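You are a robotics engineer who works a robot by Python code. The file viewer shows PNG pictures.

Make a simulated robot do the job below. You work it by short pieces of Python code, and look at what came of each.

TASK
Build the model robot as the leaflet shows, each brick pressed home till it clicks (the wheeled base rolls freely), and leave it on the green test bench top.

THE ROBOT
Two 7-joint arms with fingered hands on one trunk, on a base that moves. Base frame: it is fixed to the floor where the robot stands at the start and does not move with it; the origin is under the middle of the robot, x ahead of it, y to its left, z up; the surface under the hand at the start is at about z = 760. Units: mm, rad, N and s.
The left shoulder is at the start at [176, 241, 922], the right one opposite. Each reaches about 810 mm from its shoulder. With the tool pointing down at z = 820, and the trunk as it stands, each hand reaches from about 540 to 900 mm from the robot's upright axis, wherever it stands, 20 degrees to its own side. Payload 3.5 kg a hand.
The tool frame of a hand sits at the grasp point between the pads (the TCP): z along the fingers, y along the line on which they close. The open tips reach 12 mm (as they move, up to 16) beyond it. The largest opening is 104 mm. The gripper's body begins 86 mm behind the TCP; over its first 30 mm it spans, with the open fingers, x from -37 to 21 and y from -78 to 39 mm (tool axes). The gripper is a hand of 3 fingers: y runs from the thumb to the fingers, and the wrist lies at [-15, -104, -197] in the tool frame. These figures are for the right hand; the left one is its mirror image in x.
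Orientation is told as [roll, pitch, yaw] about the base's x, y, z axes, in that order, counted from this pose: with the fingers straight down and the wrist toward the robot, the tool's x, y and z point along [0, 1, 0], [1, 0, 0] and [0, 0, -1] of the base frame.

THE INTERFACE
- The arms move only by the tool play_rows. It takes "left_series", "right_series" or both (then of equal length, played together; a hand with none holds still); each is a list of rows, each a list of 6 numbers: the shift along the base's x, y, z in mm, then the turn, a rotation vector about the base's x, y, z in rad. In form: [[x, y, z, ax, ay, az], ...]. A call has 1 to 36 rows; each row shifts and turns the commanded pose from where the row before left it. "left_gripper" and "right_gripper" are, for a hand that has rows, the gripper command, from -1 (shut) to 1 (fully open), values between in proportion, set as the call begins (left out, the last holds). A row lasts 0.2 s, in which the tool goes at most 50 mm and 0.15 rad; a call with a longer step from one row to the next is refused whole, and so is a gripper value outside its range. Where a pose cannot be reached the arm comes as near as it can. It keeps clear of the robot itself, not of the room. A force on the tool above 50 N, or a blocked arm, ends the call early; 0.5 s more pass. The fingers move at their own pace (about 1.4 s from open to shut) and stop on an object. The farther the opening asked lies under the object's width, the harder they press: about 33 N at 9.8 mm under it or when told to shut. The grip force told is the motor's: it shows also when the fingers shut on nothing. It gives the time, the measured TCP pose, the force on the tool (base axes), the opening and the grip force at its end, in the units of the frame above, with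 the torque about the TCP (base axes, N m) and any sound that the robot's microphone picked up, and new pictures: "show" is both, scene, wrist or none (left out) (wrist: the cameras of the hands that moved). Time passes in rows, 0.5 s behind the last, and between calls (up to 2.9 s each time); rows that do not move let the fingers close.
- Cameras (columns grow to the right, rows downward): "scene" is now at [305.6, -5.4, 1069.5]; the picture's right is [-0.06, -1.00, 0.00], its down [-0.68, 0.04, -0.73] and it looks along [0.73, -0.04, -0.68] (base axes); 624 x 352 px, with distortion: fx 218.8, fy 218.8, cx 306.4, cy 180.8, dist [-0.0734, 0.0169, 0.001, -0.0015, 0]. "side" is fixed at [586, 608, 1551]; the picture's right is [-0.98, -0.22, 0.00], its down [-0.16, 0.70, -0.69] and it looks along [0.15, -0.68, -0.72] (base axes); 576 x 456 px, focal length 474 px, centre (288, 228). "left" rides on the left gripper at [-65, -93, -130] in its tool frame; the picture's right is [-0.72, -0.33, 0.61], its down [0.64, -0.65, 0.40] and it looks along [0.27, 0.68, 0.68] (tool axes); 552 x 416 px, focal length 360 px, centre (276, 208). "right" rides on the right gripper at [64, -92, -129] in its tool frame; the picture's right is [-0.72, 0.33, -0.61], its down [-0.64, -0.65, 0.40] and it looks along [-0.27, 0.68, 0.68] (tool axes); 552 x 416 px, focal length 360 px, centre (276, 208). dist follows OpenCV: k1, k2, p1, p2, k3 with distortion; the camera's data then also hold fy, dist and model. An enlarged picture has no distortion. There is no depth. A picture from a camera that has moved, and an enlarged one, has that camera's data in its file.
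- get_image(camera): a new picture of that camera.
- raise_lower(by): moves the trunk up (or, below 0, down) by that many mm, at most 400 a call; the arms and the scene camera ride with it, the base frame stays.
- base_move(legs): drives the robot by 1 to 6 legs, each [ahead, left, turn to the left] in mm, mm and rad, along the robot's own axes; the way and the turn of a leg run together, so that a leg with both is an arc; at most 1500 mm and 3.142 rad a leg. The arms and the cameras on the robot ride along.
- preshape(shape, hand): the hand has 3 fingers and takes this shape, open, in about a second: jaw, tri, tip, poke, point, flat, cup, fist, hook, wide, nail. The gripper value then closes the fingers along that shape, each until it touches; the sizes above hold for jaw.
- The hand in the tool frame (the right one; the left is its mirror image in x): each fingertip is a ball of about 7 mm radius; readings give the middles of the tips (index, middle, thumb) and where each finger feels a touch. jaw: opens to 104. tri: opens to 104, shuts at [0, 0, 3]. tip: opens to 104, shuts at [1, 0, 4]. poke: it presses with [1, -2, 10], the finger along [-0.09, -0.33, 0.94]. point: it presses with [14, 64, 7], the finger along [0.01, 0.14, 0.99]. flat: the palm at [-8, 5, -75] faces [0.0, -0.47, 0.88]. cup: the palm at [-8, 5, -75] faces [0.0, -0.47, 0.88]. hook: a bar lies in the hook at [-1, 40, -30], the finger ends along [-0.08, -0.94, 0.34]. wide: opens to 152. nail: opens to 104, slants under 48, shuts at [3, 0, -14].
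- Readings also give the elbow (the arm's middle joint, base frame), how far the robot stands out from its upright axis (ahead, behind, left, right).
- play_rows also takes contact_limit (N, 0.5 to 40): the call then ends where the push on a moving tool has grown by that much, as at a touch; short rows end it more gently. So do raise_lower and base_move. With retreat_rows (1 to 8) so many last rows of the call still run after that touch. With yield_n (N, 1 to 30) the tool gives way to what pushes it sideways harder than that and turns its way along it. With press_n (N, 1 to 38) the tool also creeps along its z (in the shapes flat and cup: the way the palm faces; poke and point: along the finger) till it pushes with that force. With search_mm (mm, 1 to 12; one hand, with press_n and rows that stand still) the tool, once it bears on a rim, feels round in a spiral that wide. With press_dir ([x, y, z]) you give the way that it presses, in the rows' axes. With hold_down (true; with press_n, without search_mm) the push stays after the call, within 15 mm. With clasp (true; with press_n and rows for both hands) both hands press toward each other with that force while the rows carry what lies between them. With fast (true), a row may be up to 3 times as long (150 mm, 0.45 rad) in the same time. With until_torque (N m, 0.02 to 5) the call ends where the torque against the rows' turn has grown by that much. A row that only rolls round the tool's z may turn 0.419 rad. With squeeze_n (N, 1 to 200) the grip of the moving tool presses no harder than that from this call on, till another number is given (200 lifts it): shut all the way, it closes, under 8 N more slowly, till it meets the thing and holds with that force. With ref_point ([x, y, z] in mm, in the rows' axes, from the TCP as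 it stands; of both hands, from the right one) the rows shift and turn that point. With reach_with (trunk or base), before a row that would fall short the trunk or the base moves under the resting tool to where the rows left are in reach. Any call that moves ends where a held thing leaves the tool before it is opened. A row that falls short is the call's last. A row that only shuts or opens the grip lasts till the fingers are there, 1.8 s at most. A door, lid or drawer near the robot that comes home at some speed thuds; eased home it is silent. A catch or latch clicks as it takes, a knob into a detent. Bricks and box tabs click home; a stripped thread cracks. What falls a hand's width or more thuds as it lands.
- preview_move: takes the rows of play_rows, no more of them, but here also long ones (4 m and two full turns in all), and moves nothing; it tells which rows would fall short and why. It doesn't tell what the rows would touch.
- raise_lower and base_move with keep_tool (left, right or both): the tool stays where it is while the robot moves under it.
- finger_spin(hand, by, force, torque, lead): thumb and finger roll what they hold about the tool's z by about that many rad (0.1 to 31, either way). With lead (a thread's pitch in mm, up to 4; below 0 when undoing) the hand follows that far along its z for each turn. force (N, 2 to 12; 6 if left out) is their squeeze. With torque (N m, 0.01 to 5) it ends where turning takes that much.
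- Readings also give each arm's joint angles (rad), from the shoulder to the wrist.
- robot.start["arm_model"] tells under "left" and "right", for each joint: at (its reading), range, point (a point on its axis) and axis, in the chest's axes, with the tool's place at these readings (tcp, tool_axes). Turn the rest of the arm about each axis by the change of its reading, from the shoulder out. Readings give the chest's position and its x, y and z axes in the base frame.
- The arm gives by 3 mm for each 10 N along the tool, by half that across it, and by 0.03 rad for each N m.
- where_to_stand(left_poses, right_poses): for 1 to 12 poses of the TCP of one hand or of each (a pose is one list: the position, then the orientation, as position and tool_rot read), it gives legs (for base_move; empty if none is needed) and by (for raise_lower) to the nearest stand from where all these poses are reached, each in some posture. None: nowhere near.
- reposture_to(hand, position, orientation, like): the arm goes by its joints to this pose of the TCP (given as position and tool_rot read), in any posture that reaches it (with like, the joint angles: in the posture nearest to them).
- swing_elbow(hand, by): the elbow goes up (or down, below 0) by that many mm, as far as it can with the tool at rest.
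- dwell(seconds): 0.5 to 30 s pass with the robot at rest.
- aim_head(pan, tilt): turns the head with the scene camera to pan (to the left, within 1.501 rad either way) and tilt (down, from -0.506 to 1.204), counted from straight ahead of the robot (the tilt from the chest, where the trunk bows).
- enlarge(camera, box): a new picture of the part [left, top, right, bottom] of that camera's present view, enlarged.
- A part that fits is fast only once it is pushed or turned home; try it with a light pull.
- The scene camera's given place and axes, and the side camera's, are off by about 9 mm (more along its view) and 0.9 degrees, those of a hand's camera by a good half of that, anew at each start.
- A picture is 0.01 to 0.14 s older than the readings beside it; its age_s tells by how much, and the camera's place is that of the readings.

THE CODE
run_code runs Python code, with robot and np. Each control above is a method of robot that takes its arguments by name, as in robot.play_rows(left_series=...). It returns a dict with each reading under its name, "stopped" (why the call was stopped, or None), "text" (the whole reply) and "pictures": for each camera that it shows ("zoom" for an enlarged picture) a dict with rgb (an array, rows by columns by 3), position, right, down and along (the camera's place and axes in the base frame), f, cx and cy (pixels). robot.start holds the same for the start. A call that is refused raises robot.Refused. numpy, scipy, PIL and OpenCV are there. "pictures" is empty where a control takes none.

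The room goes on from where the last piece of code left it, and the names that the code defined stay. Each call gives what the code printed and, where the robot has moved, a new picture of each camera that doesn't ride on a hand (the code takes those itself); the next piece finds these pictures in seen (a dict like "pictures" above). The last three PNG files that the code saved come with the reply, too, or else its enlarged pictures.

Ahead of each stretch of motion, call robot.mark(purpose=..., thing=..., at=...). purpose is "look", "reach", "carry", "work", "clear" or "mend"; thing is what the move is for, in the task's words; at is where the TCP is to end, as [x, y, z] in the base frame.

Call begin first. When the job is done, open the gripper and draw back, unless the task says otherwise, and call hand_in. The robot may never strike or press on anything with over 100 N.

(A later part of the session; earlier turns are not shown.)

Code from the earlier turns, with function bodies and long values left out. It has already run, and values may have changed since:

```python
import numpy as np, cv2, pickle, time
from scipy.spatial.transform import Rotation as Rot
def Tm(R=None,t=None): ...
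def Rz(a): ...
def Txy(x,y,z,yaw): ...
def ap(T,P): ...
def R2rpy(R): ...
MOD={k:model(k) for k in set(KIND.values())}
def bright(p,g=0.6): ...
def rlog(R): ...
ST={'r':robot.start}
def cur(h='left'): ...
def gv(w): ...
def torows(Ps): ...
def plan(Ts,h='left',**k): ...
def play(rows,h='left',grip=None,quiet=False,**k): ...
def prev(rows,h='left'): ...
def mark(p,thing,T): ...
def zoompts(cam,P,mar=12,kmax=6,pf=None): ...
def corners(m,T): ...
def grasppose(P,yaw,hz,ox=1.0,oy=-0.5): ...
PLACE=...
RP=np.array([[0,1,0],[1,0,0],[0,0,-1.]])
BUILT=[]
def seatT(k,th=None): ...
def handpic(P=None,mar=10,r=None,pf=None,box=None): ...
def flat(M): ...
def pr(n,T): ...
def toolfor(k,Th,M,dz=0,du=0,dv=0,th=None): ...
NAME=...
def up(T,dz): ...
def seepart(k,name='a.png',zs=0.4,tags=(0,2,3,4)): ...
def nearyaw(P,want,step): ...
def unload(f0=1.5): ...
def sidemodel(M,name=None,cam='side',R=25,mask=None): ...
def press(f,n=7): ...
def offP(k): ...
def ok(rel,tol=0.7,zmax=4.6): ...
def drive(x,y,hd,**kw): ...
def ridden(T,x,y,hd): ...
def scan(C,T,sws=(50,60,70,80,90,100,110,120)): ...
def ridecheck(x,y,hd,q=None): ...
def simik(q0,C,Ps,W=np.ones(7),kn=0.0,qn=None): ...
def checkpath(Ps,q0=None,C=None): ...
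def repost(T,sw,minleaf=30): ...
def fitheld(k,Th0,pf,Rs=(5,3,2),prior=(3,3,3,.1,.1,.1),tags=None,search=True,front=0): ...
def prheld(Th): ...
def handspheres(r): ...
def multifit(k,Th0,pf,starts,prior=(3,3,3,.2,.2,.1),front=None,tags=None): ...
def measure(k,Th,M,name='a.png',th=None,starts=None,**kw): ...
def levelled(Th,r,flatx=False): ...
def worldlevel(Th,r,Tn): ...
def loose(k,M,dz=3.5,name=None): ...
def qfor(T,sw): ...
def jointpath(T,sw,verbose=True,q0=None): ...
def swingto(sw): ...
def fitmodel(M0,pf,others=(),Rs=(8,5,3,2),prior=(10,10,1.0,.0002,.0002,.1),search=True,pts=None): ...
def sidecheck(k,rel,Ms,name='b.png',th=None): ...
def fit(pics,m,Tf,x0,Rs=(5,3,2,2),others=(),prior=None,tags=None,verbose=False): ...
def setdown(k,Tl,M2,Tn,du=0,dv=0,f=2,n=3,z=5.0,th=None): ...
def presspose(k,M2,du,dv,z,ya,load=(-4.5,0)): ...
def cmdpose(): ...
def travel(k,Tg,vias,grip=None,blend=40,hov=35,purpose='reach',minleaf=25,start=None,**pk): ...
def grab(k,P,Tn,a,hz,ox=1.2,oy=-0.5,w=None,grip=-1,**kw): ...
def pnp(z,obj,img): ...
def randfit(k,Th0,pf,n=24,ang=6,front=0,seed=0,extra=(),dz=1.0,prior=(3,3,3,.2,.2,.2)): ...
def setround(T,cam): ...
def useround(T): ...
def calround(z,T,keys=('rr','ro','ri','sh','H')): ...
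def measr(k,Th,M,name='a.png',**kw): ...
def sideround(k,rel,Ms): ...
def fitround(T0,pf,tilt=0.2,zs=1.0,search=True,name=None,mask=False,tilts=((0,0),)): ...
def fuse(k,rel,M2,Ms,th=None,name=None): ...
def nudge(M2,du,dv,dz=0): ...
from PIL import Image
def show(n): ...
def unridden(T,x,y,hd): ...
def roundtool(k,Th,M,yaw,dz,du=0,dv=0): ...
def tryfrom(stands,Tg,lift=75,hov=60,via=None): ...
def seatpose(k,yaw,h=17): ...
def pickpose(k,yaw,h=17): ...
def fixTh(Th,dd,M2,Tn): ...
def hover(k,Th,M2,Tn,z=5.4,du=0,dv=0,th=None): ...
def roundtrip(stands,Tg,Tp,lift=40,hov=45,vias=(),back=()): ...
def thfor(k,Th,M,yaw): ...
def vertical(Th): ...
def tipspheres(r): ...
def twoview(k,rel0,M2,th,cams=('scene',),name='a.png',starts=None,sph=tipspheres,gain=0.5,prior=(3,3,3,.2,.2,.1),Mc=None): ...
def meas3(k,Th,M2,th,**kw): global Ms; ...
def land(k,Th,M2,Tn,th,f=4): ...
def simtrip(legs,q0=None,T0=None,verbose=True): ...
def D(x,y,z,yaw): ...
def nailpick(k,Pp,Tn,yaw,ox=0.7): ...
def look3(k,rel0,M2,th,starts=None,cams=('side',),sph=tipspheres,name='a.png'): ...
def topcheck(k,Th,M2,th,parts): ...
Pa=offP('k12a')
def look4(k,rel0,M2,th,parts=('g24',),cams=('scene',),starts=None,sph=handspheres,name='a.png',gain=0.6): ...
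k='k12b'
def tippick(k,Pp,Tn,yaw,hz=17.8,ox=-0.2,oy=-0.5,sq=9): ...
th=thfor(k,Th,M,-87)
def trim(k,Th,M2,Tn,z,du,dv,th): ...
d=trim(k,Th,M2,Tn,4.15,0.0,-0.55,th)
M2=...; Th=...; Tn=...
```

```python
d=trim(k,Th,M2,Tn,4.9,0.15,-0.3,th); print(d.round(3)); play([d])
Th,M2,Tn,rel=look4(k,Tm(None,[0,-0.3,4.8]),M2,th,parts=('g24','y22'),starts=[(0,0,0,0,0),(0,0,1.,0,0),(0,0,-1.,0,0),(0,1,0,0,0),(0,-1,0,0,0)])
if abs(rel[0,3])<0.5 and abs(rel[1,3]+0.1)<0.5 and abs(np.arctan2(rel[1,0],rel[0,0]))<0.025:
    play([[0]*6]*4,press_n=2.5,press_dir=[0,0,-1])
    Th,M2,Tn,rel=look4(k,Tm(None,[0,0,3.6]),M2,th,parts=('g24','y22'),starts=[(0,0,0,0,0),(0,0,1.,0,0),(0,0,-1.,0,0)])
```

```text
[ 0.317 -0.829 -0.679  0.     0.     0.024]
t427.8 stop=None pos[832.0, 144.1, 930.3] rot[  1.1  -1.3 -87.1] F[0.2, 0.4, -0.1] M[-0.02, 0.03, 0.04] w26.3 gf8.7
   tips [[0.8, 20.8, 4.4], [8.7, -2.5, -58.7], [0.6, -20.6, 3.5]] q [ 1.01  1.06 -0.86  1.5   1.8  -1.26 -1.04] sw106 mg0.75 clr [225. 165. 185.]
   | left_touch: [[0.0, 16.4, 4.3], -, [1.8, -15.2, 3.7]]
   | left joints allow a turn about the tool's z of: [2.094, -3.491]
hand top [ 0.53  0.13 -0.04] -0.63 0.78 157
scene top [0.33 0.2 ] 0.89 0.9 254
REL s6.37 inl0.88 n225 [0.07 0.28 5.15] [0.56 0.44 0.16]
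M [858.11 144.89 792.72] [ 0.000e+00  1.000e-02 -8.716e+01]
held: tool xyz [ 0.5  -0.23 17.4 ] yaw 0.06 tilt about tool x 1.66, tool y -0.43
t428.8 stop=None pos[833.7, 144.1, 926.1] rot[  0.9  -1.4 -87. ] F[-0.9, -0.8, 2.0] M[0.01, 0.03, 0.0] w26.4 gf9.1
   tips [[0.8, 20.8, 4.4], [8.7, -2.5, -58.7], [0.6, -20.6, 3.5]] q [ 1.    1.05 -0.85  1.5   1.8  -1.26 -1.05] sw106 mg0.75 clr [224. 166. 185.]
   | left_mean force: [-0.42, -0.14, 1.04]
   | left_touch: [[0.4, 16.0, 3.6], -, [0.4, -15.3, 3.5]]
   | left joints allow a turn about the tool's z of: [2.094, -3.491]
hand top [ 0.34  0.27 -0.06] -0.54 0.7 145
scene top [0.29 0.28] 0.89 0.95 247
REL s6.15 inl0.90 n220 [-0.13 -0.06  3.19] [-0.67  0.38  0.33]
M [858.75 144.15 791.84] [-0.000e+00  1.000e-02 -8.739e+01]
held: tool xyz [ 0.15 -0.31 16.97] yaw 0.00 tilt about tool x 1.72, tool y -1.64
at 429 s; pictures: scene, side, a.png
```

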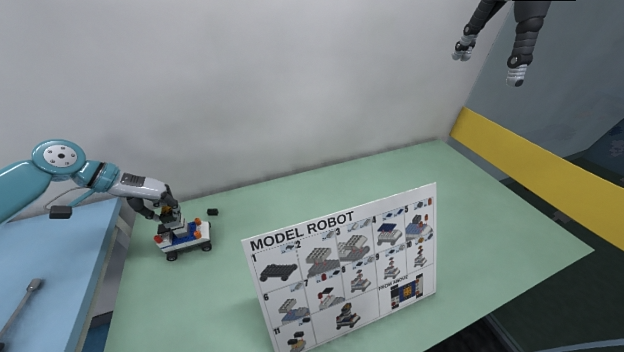

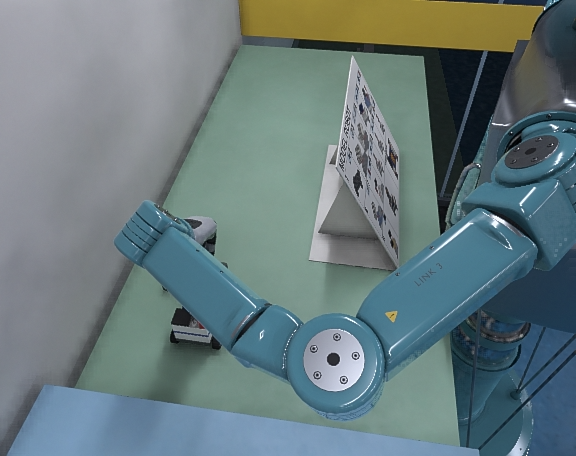

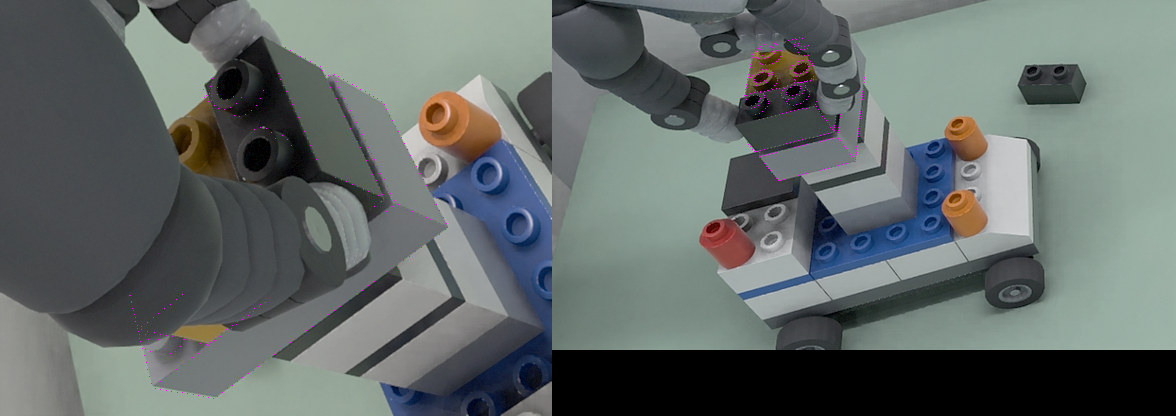

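```python
r=press(9,9)
Th,M2,Tn,rel=look4(k,Tm(None,[0,0,0]),M2,th,parts=('g24','y22'),starts=[(0,0,0,0,0),(0,0,1.,0,0),(0,0,2.,0,0)])
```

```text
t430.8 stop=None pos[833.7, 142.0, 923.4] rot[  1.2  -1.5 -87.1] F[-1.8, -0.9, 8.6] M[0.02, -0.02, -0.01] w27.0 gf9.0
   tips [[0.7, 20.1, 4.0], [8.7, -2.5, -58.7], [0.6, -20.6, 3.5]] q [ 1.    1.05 -0.85  1.5   1.8  -1.24 -1.06] sw106 mg0.76 clr [226. 166. 181.]
   | left_mean force: [-0.92, 0.05, 6.46]
   | left_touch: [[0.4, 16.4, 3.9], -, [0.1, -16.3, 2.8]]
   | left joints allow a turn about the tool's z of: [2.094, -3.491]
   | heard: click
hand top [ 0.4   0.11 -0.05] -0.6 0.71 133
scene top [0.41 0.07] 0.89 0.94 234
REL s6.36 inl0.94 n212 [-0.18 -0.06  0.09] [-0.17  0.54  0.58]
M [858.63 143.15 792.37] [-0.000e+00  1.000e-02 -8.748e+01]
held: tool xyz [ 0.12 -0.41 15.99] yaw 0.11 tilt about tool x 2.01, tool y -1.39
at 431 s; pictures: scene, side, a.png
```

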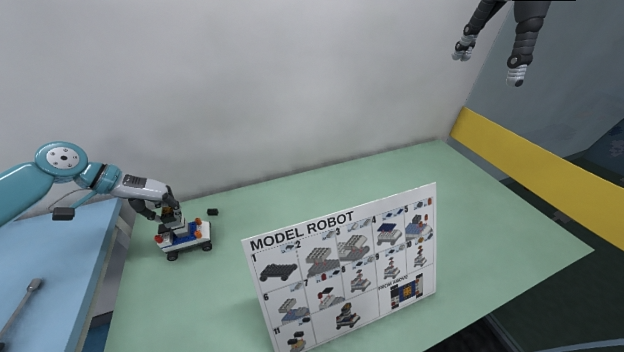

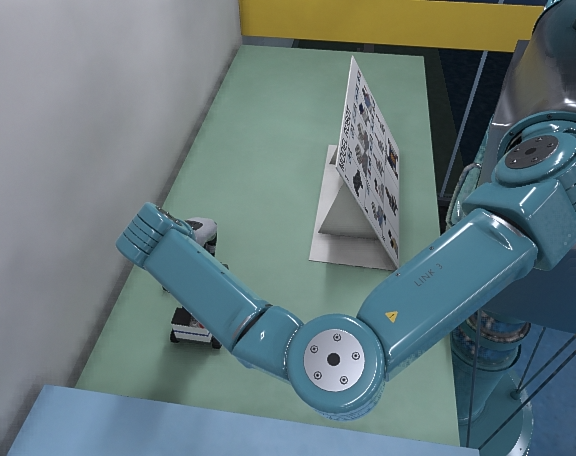

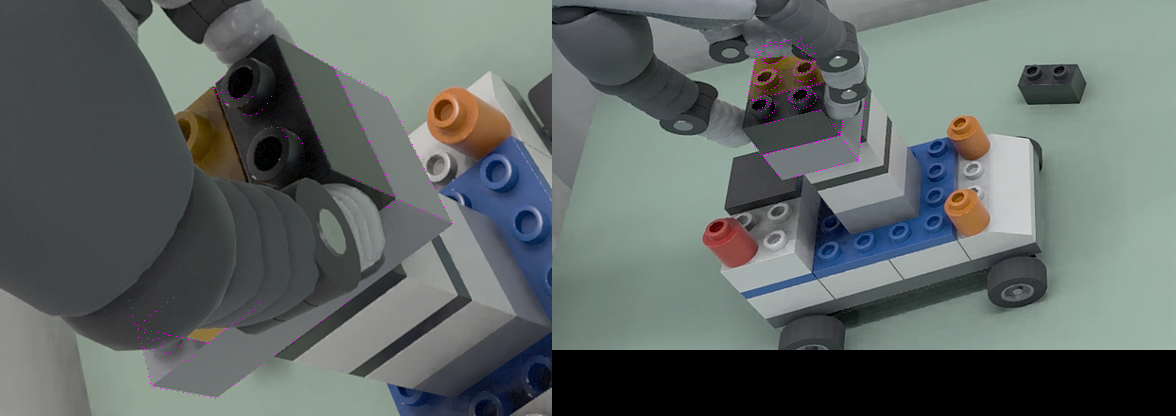

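```python
BUILT.append('k12b'); M=Txy(858.0,143.8,791.8,np.radians(-86.9))
k='k12a'; Tg=grasppose(Pa,nearyaw(Pa,-105,np.pi),17.8,-0.2); A_=(297,-64,-30)
simtrip([[45],A_,[up(Tg,150),Tg],[175,up(seatpose(k,-87,17),40),seatpose(k,-87,17)]])
mark('clear',NAME['k12b'],up(cur(),46)); unload(); play([[0]*6]*1,grip=gv(46),squeeze_n=200,quiet=True)
play(torows(plan([up(cur(),45)],v=22,ease=2)))
mark('reach',NAME[k],Tg); drive(*A_)
r=travel(k,Tg,[up(Tg,150)],hov=55)
Pp,Tn=seepart(k); Ms=sidemodel(M); Mh=sidemodel(M,cam='scene')
print('camera at',ap(Tn,[-65,-93,-130]).round(0)); z=zoompts('scene',np.array([[830,120,760],[990,230,1050.]]),mar=5); Image.fromarray(z['rgb']).resize((1248,704),Image.LANCZOS).save('b.png')
z=zoompts('side',np.array([[830,120,760],[990,230,1000.]]),mar=5); Image.fromarray(z['rgb']).save('c.png')
```

```text
arm to [834. 142. 968.] min leaf 223 wall 165 blue 189 joint margin 0.68; end [223.1, 165.5, 213.1, 0.7, 108.4] maxdq 0.04
   drive (297, -64, -30) clr [207.  88. 213.] TCP [891. -36. 968.]
   arm to [957.  79. 777.] min leaf 176 wall 11 blue 150 joint margin 0.44; end [176.2, 10.9, 149.7, 0.4, 107.2] maxdq 0.17
   arm to [882. 145. 924.] min leaf 185 wall 11 blue 154 joint margin 0.48; end [246.6, 112.7, 184.4, 0.6, 77.3] maxdq 0.23
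   q [ 0.69  1.58 -0.86  1.58  2.22 -1.   -1.27]
t431.7 stop=None pos[832.6, 142.5, 923.4] rot[  1.2  -1.5 -86.9] F[0.0, 0.0, 2.3] M[0.01, 0.0, 0.01] w26.9 gf9.0
   tips [[0.7, 20.1, 4.0], [8.7, -2.5, -58.7], [0.6, -20.6, 3.5]] q [ 0.99  1.05 -0.85  1.51  1.8  -1.24 -1.05] sw106 mg0.76 clr [224. 167. 183.]
   | left_touch: [[0.2, 16.2, 3.7], -, [1.0, -15.9, 3.2]]
   | left joints allow a turn about the tool's z of: [2.094, -3.491]
t434.6 stop=None pos[835.8, 143.9, 967.1] rot[  1.3  -1.3 -87. ] F[0.7, -1.0, 0.1] M[0.01, 0.0, -0.03] w46.6 gf0.1
   tips [[0.4, 29.5, 3.7], [8.8, -4.3, -46.9], [-0.6, -30.4, 2.4]] q [ 1.07  1.07 -0.82  1.54  1.81 -1.33 -0.99] sw109 mg0.68 clr [223. 166. 213.]
   | left joints allow a turn about the tool's z of: [2.269, -3.491]
leg [24.  2.] -0.294
t436.2 stop=None pos[890.6, -36.4, 967.1] rot[   1.2   -1.5 -104. ] F[0.5, 0.4, 0.3] M[-0.01, 0.0, 0.01] w46.6 gf0.0
   tips [[0.4, 29.5, 3.7], [8.8, -4.3, -46.9], [-0.6, -30.4, 2.4]] q [ 1.07  1.07 -0.82  1.53  1.81 -1.33 -0.99] sw109 mg0.68 clr [211.  90. 237.]
   | t: 436.2
   | trunk travel left (down, up): [-302.0, 452.0]
   | robot x, y, heading: [296.5, -63.4, -0.531]
   | stands out: [549.0, 240.0, 565.0, 513.0]
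   | chest position: [336.0, -86.8, 1208.7]
   | chest axes: [[0.857, -0.4997, -0.1255], [0.5037, 0.8639, 0.0002], [0.1084, -0.0634, 0.9921]]
   | head pan, tilt: [-0.058, 0.745]
min leaf 203 wall 12 blue 175 joint margin 0.51; end [202.7, 12.4, 175.1, 0.6, 105.8] maxdq 0.16
t438.3 stop=None pos[957.6, 79.5, 834.5] rot[-1.000e-01  2.000e-01 -1.047e+02] F[-0.1, 1.1, 0.6] M[0.03, -0.02, -0.04] w46.6 gf0.1
   tips [[0.4, 29.5, 3.7], [8.8, -4.3, -46.9], [-0.6, -30.4, 2.4]] q [ 0.97  0.92 -0.78  0.8   1.81 -1.43 -1.66] sw108 mg0.58 clr [202.  12. 175.]
   | left joints allow a turn about the tool's z of: [0.349, -1.047]
k12a seen [955.9  79.  759.1] d [-1.8  0.1 -0. ] dyaw 0.4 {'n': 161, 'nvis': 184, 'med': 0.46, 'inl': 0.75}
side M [859.66 144.13 791.8 ] [  0.     0.   -86.91]
{'n': 2335, 'nvis': 3051, 'med': 0.45, 'inl': 0.85}
side M [858.75 144.02 791.8 ] [  0.     0.   -86.93]
{'n': 3132, 'nvis': 3268, 'med': 0.44, 'inl': 0.87}
camera at [919. 186. 964.]
at 438 s; pictures: scene, side, a.png, b.png, c.png
```

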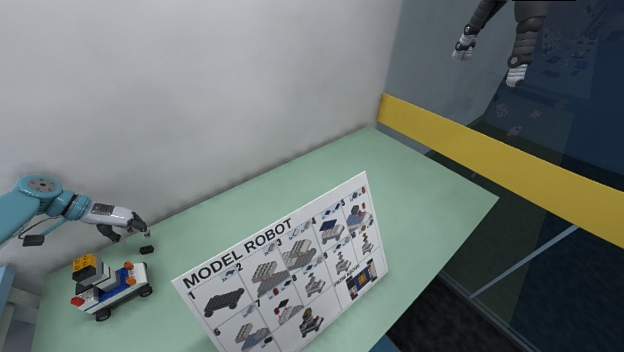

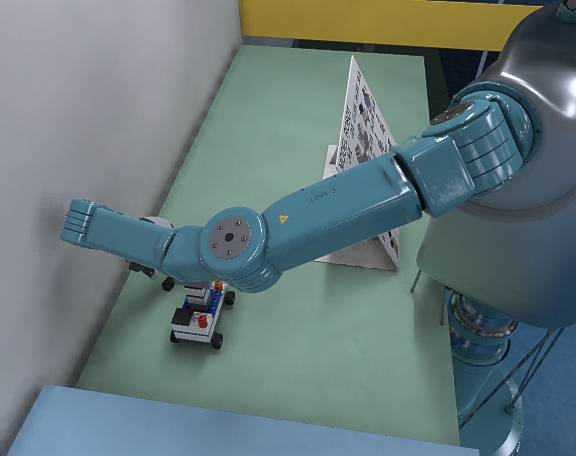

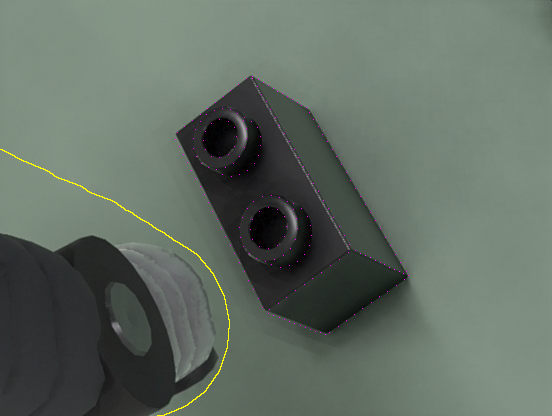

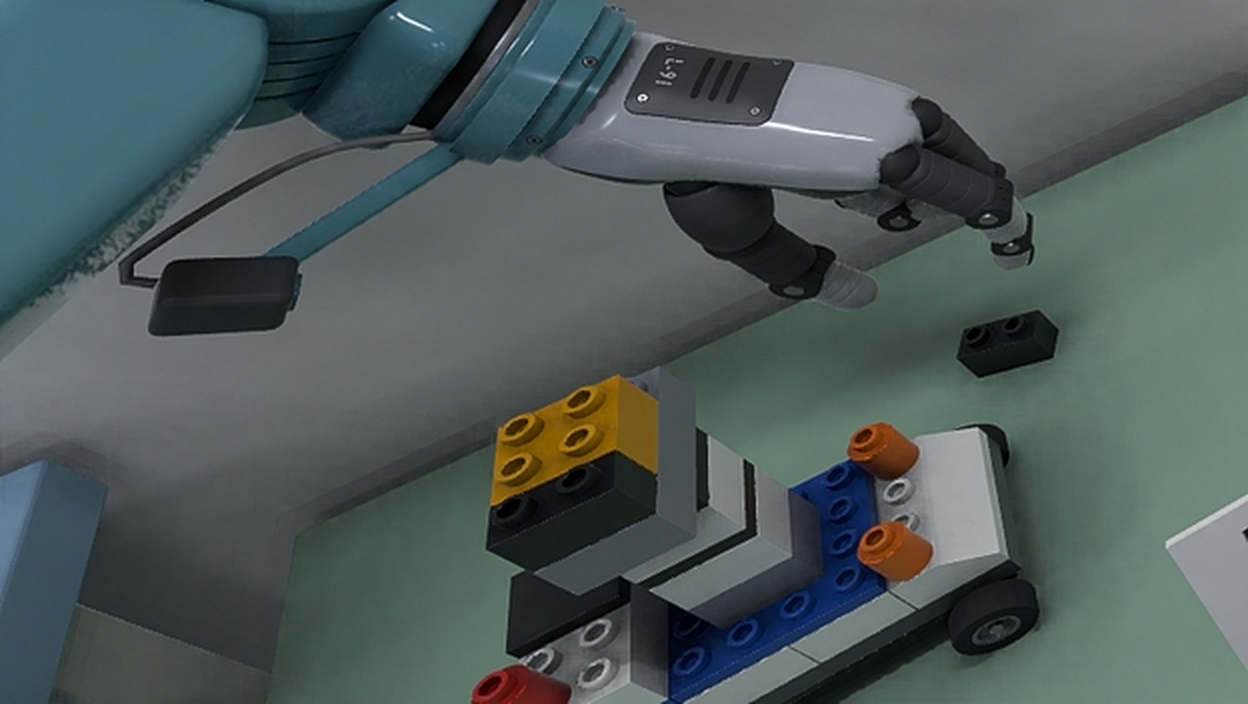

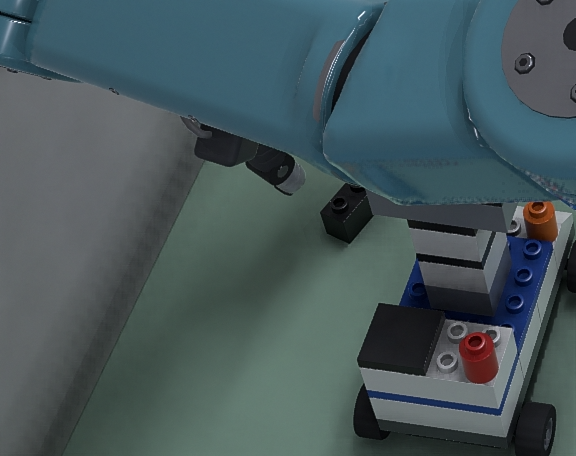

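```python
Th=tippick(k,Pp,Tn,-105)
th=thfor(k,Th,M,-87); Tg=toolfor(k,Th,M,13,dv=7,th=th); print(th,np.degrees(R2rpy(Tg[:3,:3])),Tg[:3,3])
Ps=plan([up(cur(),165),up(Tg,22)@Tm(None,[8,0,0]),Tg],blend=25,v=34); print(checkpath(Ps),prev(torows(Ps)))
print(np.array([T[:3,3] for T in Ps]).round(0).tolist())
```

```text
held: tool xyz [ 0.58 -0.38 19.84] yaw -0.29 tilt about tool x 0.49, tool y 0.03
{'n': 141, 'nvis': 164, 'med': 0.27963948330842964, 'inl': 0.8652482269503546}
t441.5 stop=None pos[957.4, 79.0, 776.8] rot[-1.000e-01  0.000e+00 -1.042e+02] F[0.6, -0.2, -0.2] M[-0.02, -0.03, -0.01] w28.5 gf8.7
   tips [[-0.8, 19.2, 3.9], [9.2, -3.8, -48.7], [0.3, -23.1, 3.0]] q [ 0.97  0.78 -0.78  0.54  1.78 -1.39 -1.83] sw110 mg0.50 clr [178.  15. 151.]
   | left_mean force: [0.17, 0.12, 0.07]
   | left_touch: [[-1.6, 13.6, 3.4], -, [-0.5, -16.8, 3.2]]
   | left joints allow a turn about the tool's z of: [0.0, -0.873]
held: tool xyz [-0.36 -1.62 17.49] yaw -0.39 tilt about tool x 0.42, tool y -0.12
{'n': 127, 'nvis': 140, 'med': 0.2624884362645441, 'inl': 0.8740157480314961}
0 [  0.11600817  -0.42304807 -86.50522283] [889.36696346 144.01096328 937.5043183 ]
min leaf 185 wall 15 blue 155 joint margin 0.47; end [246.4, 110.2, 195.0, 0.6, 78.1] maxdq 0.19 every row is in reach
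[[957.0, 79.0, 777.0], [957.0, 79.0, 787.0], [957.0, 79.0, 808.0], [957.0, 79.0, 839.0], [957.0, 79.0, 870.0], [957.0, 79.0, 901.0], [957.0, 80.0, 931.0], [943.0, 94.0, 946.0], [923.0, 117.0, 952.0], [903.0, 138.0, 957.0], [893.0, 144.0, 947.0], [889.0, 144.0, 938.0]]
at 442 s; pictures: scene, side, a.png
```

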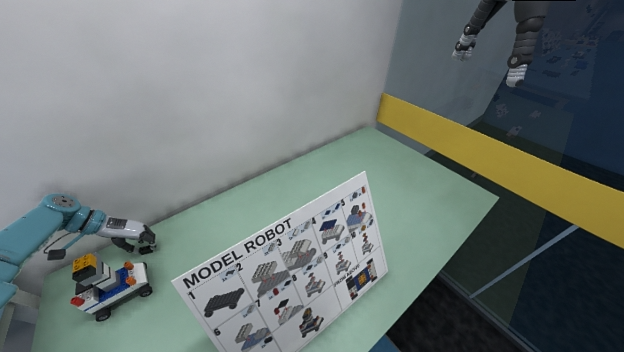

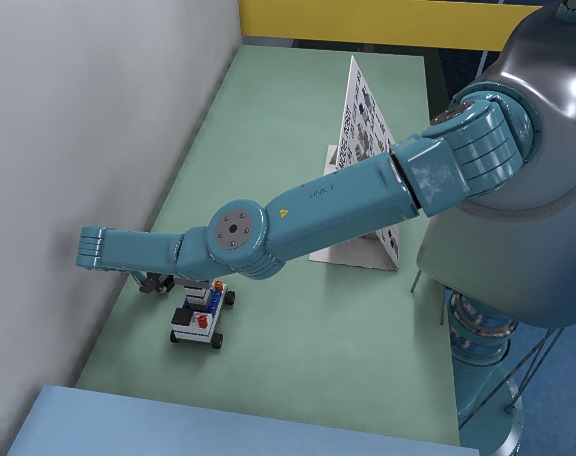

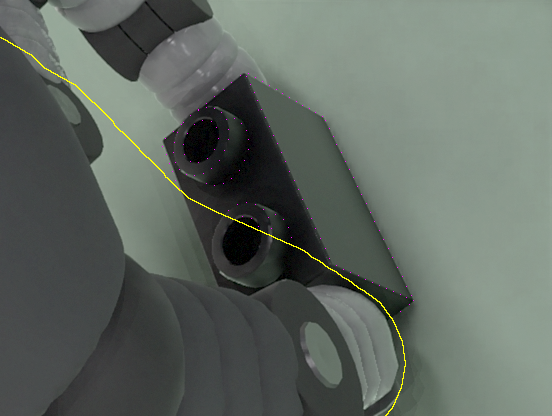

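```python
mark('carry',NAME[k],toolfor(k,Th,M,0,th=th)); r=play(torows(Ps))
Th,M2,Tn,rel=measure(k,Th,M,th=th,name='b.png',starts=[(0,0,0),(0,0,5),(0,0,-5),(0,0,10),(0,0,-10)])
Th,M2,Tn,rel=look4(k,rel,M2,th,parts=('g24','y22','k12b'))
```

```text
t444.1 stop=None pos[887.9, 143.2, 936.1] rot[  0.4  -0.3 -86.6] F[-0.4, 0.1, 0.4] M[-0.01, 0.02, -0.04] w28.2 gf9.0
   tips [[-0.5, 19.7, 4.2], [9.3, -3.3, -58.7], [0.1, -22.5, 3.7]] q [ 0.62  1.59 -0.76  1.59  2.22 -1.01 -1.25] sw78 mg0.64 clr [245. 110. 195.]
   | left_touch: [[0.1, 13.6, 3.8], -, [-0.6, -16.6, 3.3]]
   | left joints allow a turn about the tool's z of: [2.269, -0.698]
held: tool xyz [-0.02 -1.03 17.83] yaw 0.20 tilt about tool x 0.68, tool y -0.36
M [857.38 144.37 792.78] [-1.000e-02  0.000e+00 -8.691e+01]
fits {'n': 94, 'nvis': 104, 'med': 0.25, 'inl': 0.86} {'n': 2499, 'nvis': 2746, 'med': 0.52, 'inl': 0.79}
part rel. seat (u,v,z) [ 3.1   7.16 10.8 ] [-0.01  0.33  0.54]
hand top [ 0.21  0.5  -0.32] -0.59 0.65 631
scene top [0.22 0.12] 0.88 0.85 658
REL s6.19 inl0.84 n206 [ 1.5   6.03 12.75] [-0.91  0.3   1.1 ]
M [857.87 144.2  792.46] [-1.000e-02  0.000e+00 -8.749e+01]
held: tool xyz [-0.67 -2.12 16.18] yaw 0.18 tilt about tool x 0.64, tool y -1.27
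at 444 s; pictures: scene, side, b.png, a.png
```

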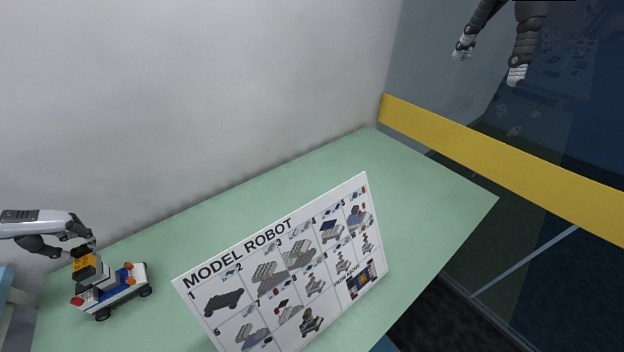

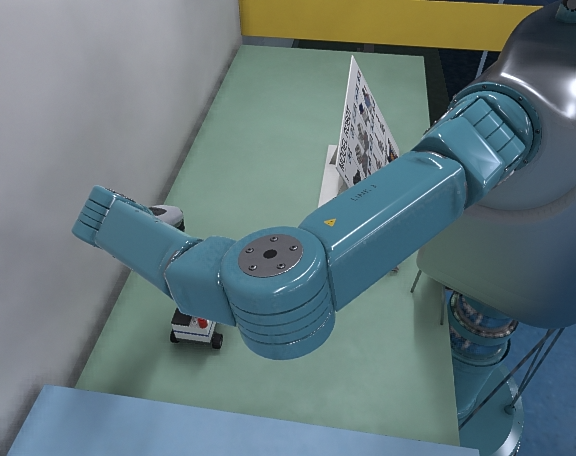

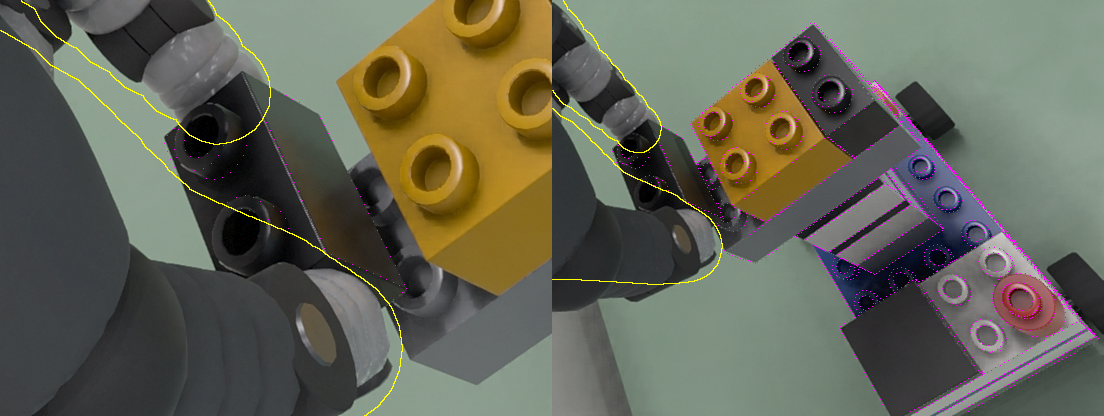

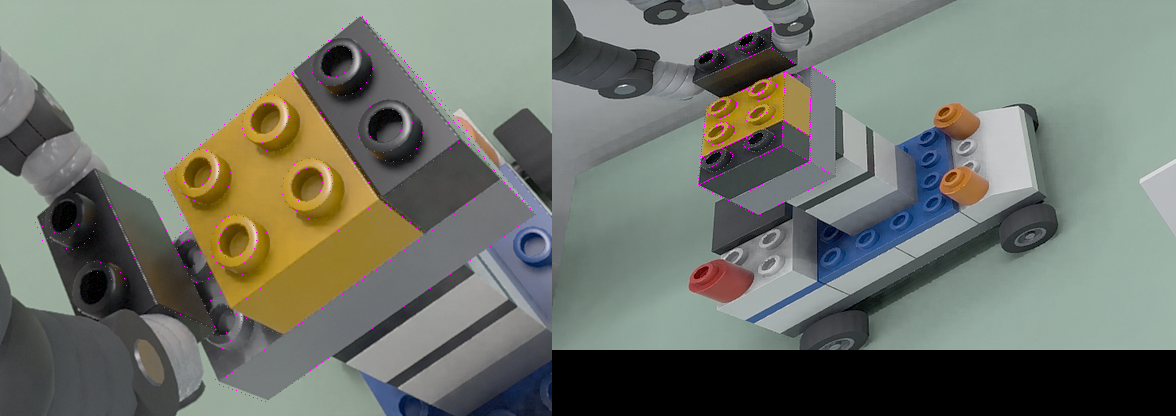

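```python
s_=open('lib9.py').read().replace("def look4","def look5").replace("x,info=fit([zh],At,lambda v:M2@Txy(*v),np.zeros(4),Rs=(6,4,3,2),prior=[3,3,0.1,.02],others=[(m,place(M2))]); M3=M2@Txy(*x); print('hand top',x[:3].round(2),np.degrees(x[3]).round(2)",
 "Z=Tm(None,[0,0,125]); Zi=Tm(None,[0,0,-125]); x,info=fit([zh],At,lambda v:M2@Z@T6(v)@Zi,np.zeros(6),Rs=(6,4,3,2),prior=[3,3,2,.004,.004,.02],others=[(m,place(M2))]); M3=M2@Z@T6(x)@Zi; print('hand top',x[:3].round(2),np.degrees(x[3:]).round(2)").replace("pr('M',M3)","pr('M',M3); ST['Mw']=M2")
assert 'T6(v)@Zi' in s_
open('lib10.py','w').write(s_); exec(compile(s_,'lib10.py','exec'))
PT=('g24','y22','k12b')
Th,M3,Tn,rel=look5(k,rel,flat(M2),th,parts=PT)
```

```text
hand top [ 1.11  0.63 -1.84] [-0.19  0.5  -0.6 ] 0.82 669
scene top [0.18 0.13] 0.89 0.86 658
REL s6.15 inl0.75 n216 [ 1.63  6.46 12.79] [-0.96 -0.02  1.03]
M [857.62 144.36 790.9 ] [ -0.21   0.51 -87.52]
held: tool xyz [-0.08 -1.02 17.84] yaw 0.10 tilt about tool x 0.83, tool y -1.50
at 444 s; pictures: a.png
```

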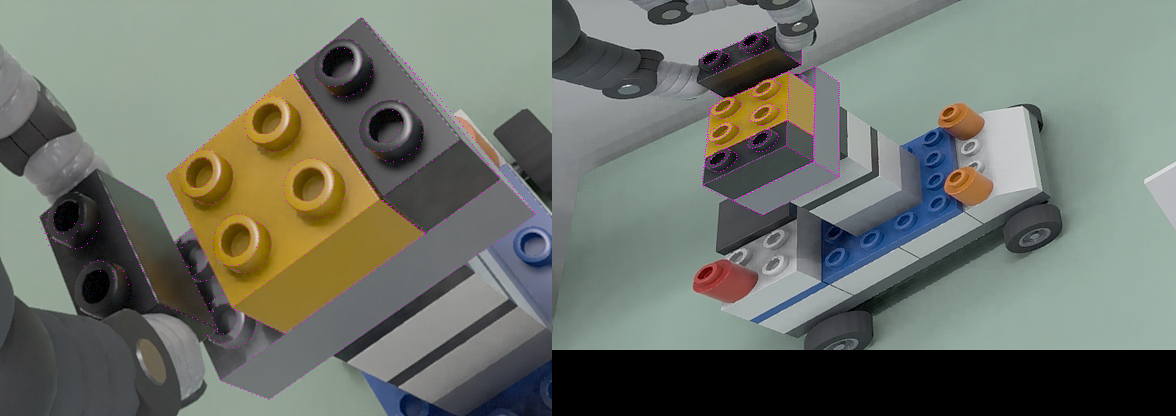

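```python
d=trim(k,Th,M3,Tn,6.3,0.0,1.3,th); print(d.round(3)); mark('carry',NAME[k],toolfor(k,Th,M3,3.6,th=th))
play([d*np.array([.6,.6,.3,1,1,.6]),d*np.array([.4,.4,.45,1,1,.4]),[0,0,d[2]*.25,0,0,0]])
ST5=[(0,0,0,0,0),(0,0,1.2,0,0),(0,0,-1.2,0,0),(0,1,0,0,0),(0,-1,0,0,0),(1,0,0,0,0),(-1,0,0,0,0)]
Th,M3,Tn,rel=look5(k,Tm(None,[0,1.2,6.3]),flat(ST['Mw']),th,parts=PT,starts=ST5)
```

```text
[-5.267  1.462 -6.46   0.     0.    -0.018]
t444.9 stop=None pos[882.8, 145.5, 931.4] rot[  0.2  -0.7 -87.8] F[0.8, 0.3, 0.2] M[0.01, -0.01, 0.02] w28.2 gf8.8
   tips [[-0.5, 19.7, 4.2], [9.3, -3.3, -58.7], [0.1, -22.5, 3.7]] q [ 0.61  1.6  -0.78  1.59  2.26 -1.   -1.3 ] sw77 mg0.61 clr [245. 112. 189.]
   | left_touch: [[0.4, 13.8, 4.0], -, [-0.3, -17.4, 2.3]]
   | left joints allow a turn about the tool's z of: [2.269, -0.698]
hand top [ 0.96  0.51 -1.37] [-0.22  0.47 -0.67] 0.85 615
scene top [0.13 0.16] 0.89 0.88 638
REL s4.64 inl0.78 n160 [-0.5  -0.94  7.67] [-5.36 -1.71 -0.57]
M [858.11 144.57 790.95] [ -0.25   0.47 -87.51]
held: tool xyz [-1.87 -0.51 17.47] yaw -0.36 tilt about tool x -0.50, tool y -5.77
at 445 s; pictures: scene, side, a.png
```

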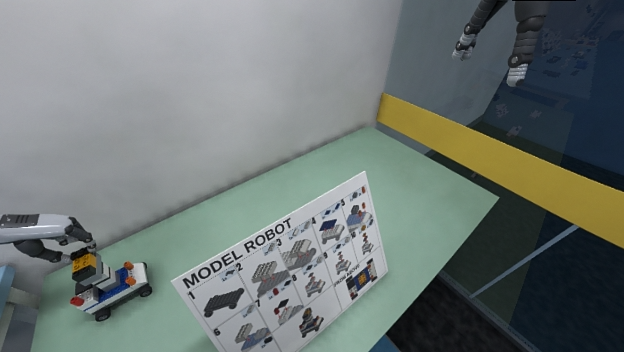

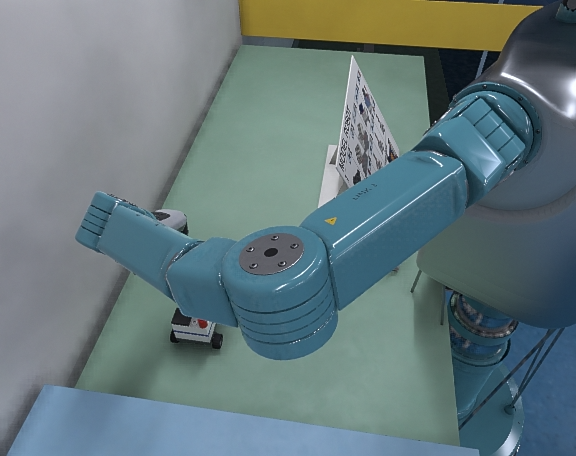

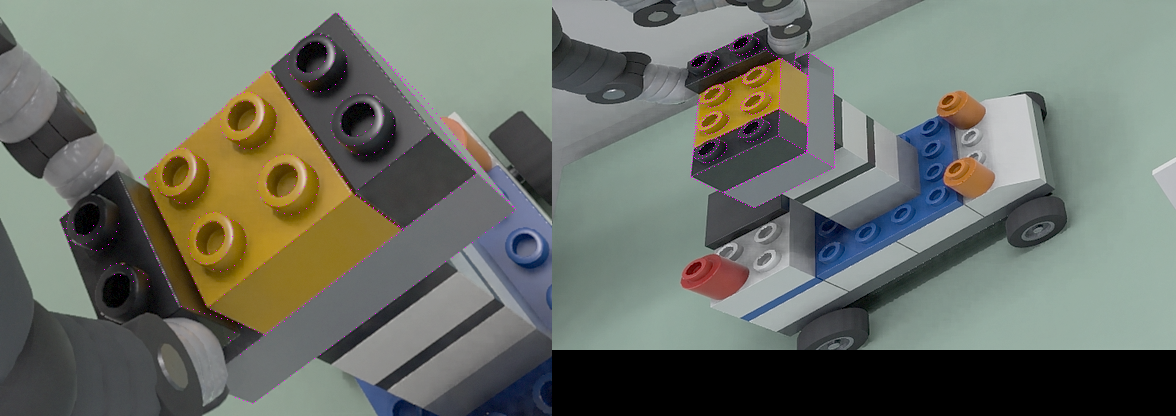

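```python
s_=open('lib10.py').read().replace("def look5","def look6").replace("prior=(3,3,3,.2,.2,.1)","prior=pri").replace("gain=0.6):","gain=0.6,pri=(2,2,2,.002,.002,.02)):")
open('lib11.py','w').write(s_); exec(compile(s_,'lib11.py','exec'))
def held_from(xyz,yaw,tx,ty,like):
    best=None
    for t in (0,np.pi/2,np.pi,-np.pi/2):
        R=Rot.from_euler('xy',np.radians([tx,ty])).as_matrix()@RP@Rz(t+np.radians(yaw)); e=np.linalg.norm(rlog(R@like[:3,:3].T))
        if best is None or e<best[0]: best=(e,R)
    return Tm(best[1],xyz)
Th0=held_from([-0.1,-1.1,17.75],0.1,0.65,-0.6,Th); prheld(Th0)
r0=np.linalg.inv(M3@Tm(None,PLACE[k]))@Tn@Th0@Txy(0,0,0,-th); pr('rel with the earlier hold',r0)
Th,M3,Tn,rel=look6(k,r0,flat(ST['Mw']),th,parts=PT,starts=[(0,0,0,0,0),(0,0,0.7,0,0),(0,0,-0.7,0,0)])
z=zoompts('scene',corners(MOD['12'],Tn@Th),mar=3); Image.fromarray(bright(z,0.6) if isinstance(bright(z,0.6),np.ndarray) else z['rgb']).resize((1248,704),Image.LANCZOS).save('b.png')
```

```text
held: tool xyz [-0.1  -1.1  17.75] yaw 0.10 tilt about tool x 0.65, tool y -0.60
rel with the earlier hold [-1.07  0.84  7.39] [-0.2  -0.52 -0.17]
hand top [ 0.95  0.5  -1.36] [-0.22  0.46 -0.68] 0.86 614
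scene top [0.11 0.18] 0.89 0.86 641
REL s4.56 inl0.75 n159 [-0.93  1.05  7.32] [-0.22 -0.53 -0.56]
M [858.1  144.56 790.96] [ -0.25   0.47 -87.51]
held: tool xyz [ 0.11 -0.97 17.82] yaw -0.28 tilt about tool x 0.65, tool y -0.63
at 445 s; pictures: a.png, b.png
```

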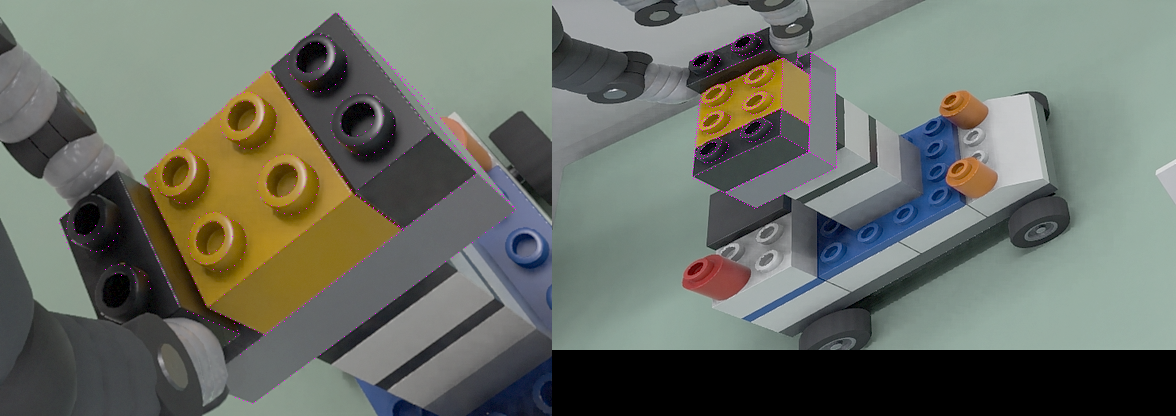

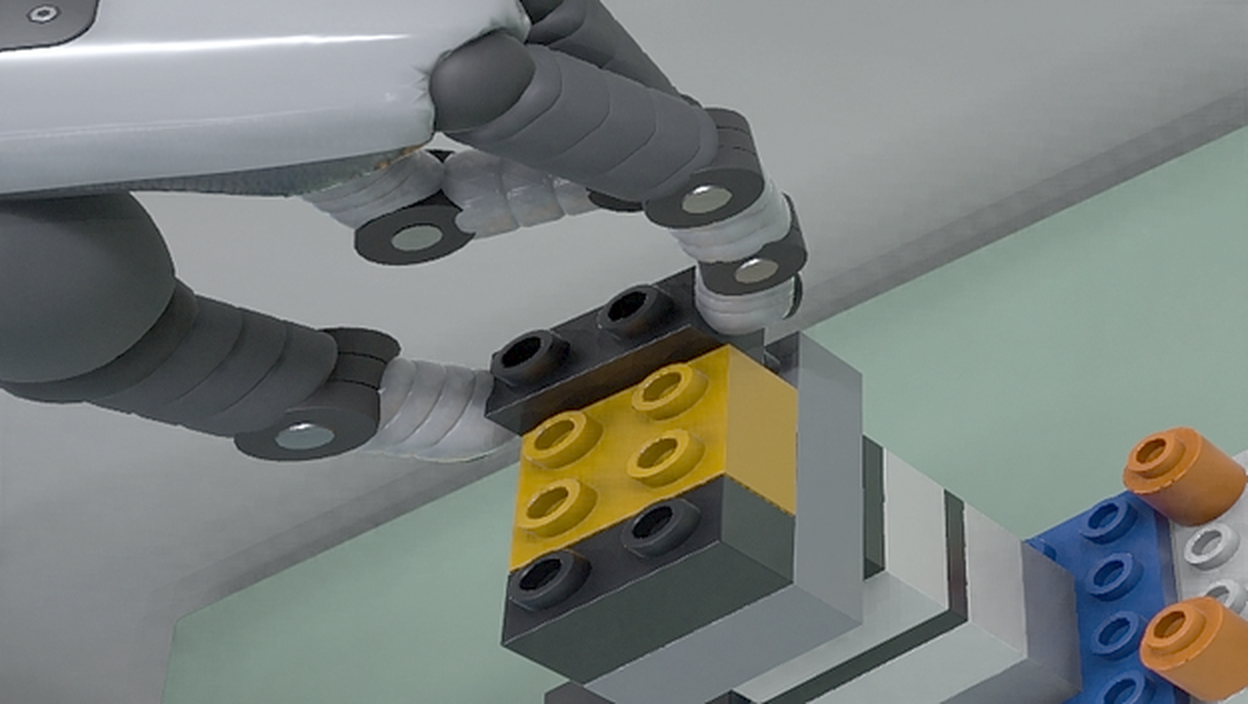

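```python
mark('work',NAME[k],toolfor(k,Th,M3,0,th=th)); Mf=flat(M3)
play([nudge(Mf,0.9,-0.55,-1.0)+np.r_[0,0,0,0,0,0.006],nudge(Mf,0,0,-1.1)])
def est():
    global Th,M3,Tn,rel
    Tt=handpic()['tool']; r0=np.linalg.inv(M3@Tm(None,PLACE[k]))@Tt@Th@Txy(0,0,0,-th)
    Th_,M3,Tn,rel=look6(k,r0,flat(ST['Mw']),th,parts=PT,starts=[(0,0,0,0,0)],name=None)
    r0=np.linalg.inv(M3@Tm(None,PLACE[k]))@Tn@Th@Txy(0,0,0,-th); pr('>> with the earlier hold',r0)
    Th,M3,Tn,rel=look6(k,r0,flat(ST['Mw']),th,parts=PT,starts=[(0,0,0,0,0),(0,0,0.7,0,0),(0,0,-0.7,0,0)])
est()
```

```text
t445.7 stop=None pos[883.7, 145.1, 927.9] rot[  0.4  -0.5 -87.5] F[-0.4, -0.1, -0.2] M[0.01, -0.01, 0.01] w28.2 gf8.6
   tips [[-0.5, 19.7, 4.2], [9.3, -3.3, -58.7], [0.1, -22.5, 3.7]] q [ 0.61  1.6  -0.78  1.59  2.25 -0.99 -1.3 ] sw76 mg0.61 clr [245. 113. 187.]
   | left_touch: [[0.6, 15.8, 4.4], -, [0.6, -17.3, 2.6]]
   | left joints allow a turn about the tool's z of: [2.269, -0.698]
hand top [ 0.94  0.34 -1.21] [-0.14  0.47 -0.67] 0.86 607
scene top [0.17 0.14] 0.89 0.87 619
REL s4.53 inl0.72 n163 [-1.16  1.06  4.06] [ 0.01 -0.31 -0.19]
M [858.93 144.19 791.42] [ -0.16   0.48 -87.53]
held: tool xyz [-0.06 -1.11 17.72] yaw -0.23 tilt about tool x 0.64, tool y -0.53
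>> with the earlier hold [-1.02  1.23  3.97] [-0.08 -0.31 -0.25]
hand top [ 0.95  0.35 -1.21] [-0.15  0.46 -0.66] 0.86 605
scene top [0.15 0.15] 0.89 0.85 624
REL s4.58 inl0.80 n162 [-1.17  0.94  4.02] [-0.08 -0.32 -0.39]
M [858.92 144.17 791.43] [ -0.16   0.47 -87.52]
held: tool xyz [-0.17 -1.12 17.76] yaw -0.42 tilt about tool x 0.62, tool y -0.63
at 446 s; pictures: scene, side, a.png
```

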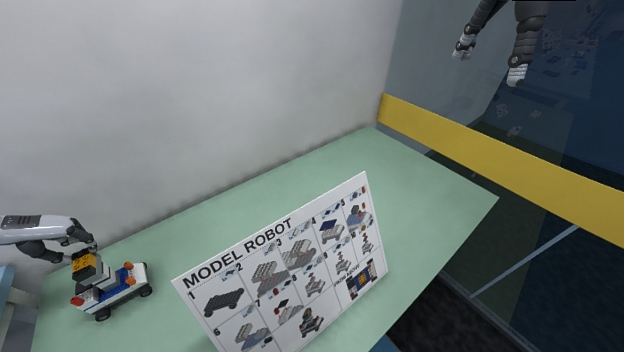

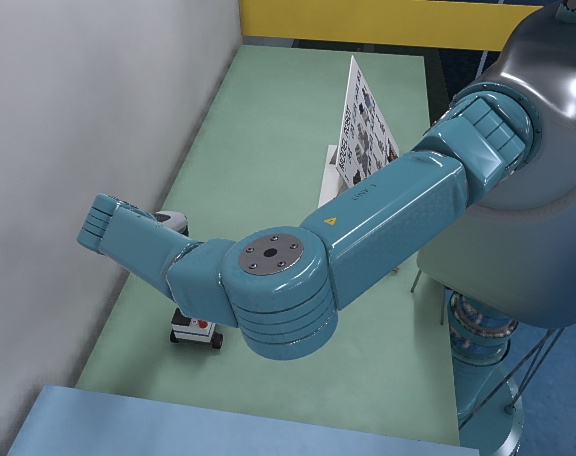

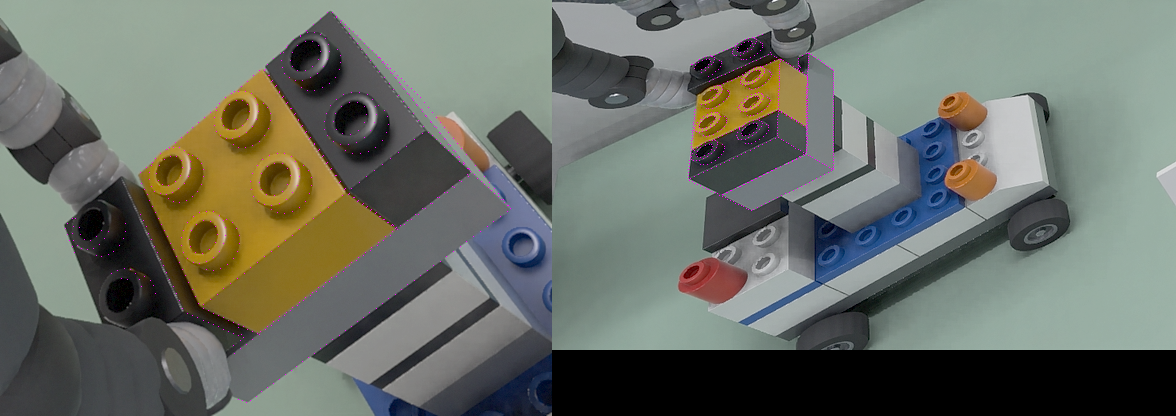

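```python
play([nudge(Mf,0.85,-0.6,1.0)]); est()
```

```text
t446.1 stop=None pos[882.7, 143.9, 929.3] rot[  0.4  -0.5 -87.5] F[-0.4, -0.3, -0.1] M[-0.01, -0.02, -0.03] w28.2 gf8.9
   tips [[-0.5, 19.7, 4.2], [9.3, -3.3, -58.7], [0.1, -22.5, 3.7]] q [ 0.61  1.6  -0.78  1.6   2.25 -0.99 -1.29] sw76 mg0.61 clr [245. 113. 188.]
   | left_touch: [[-0.4, 15.5, 3.9], -, [0.2, -16.6, 2.0]]
   | left joints allow a turn about the tool's z of: [2.269, -0.698]
hand top [ 0.95  0.26 -1.15] [-0.06  0.47 -0.65] 0.86 609
scene top [0.17 0.13] 0.89 0.86 621
REL s4.86 inl0.86 n168 [-0.75  0.38  4.48] [-0.05 -0.38 -0.49]
M [859.27 143.26 791.63] [-7.000e-02  4.900e-01 -8.749e+01]
held: tool xyz [-0.21 -1.06 17.88] yaw -0.47 tilt about tool x 0.63, tool y -0.52
>> with the earlier hold [-0.8   0.42  4.6 ] [-0.17 -0.38 -0.44]
hand top [ 0.94  0.27 -1.19] [-0.09  0.48 -0.62] 0.85 602
scene top [0.17 0.14] 0.9 0.86 626
REL s4.82 inl0.89 n169 [-0.77  0.34  4.49] [-0.14 -0.39 -0.51]
M [859.23 143.26 791.58] [ -0.09   0.5  -87.48]
held: tool xyz [-0.26 -1.08 17.93] yaw -0.48 tilt about tool x 0.62, tool y -0.63
at 446 s; pictures: scene, side, a.png
```

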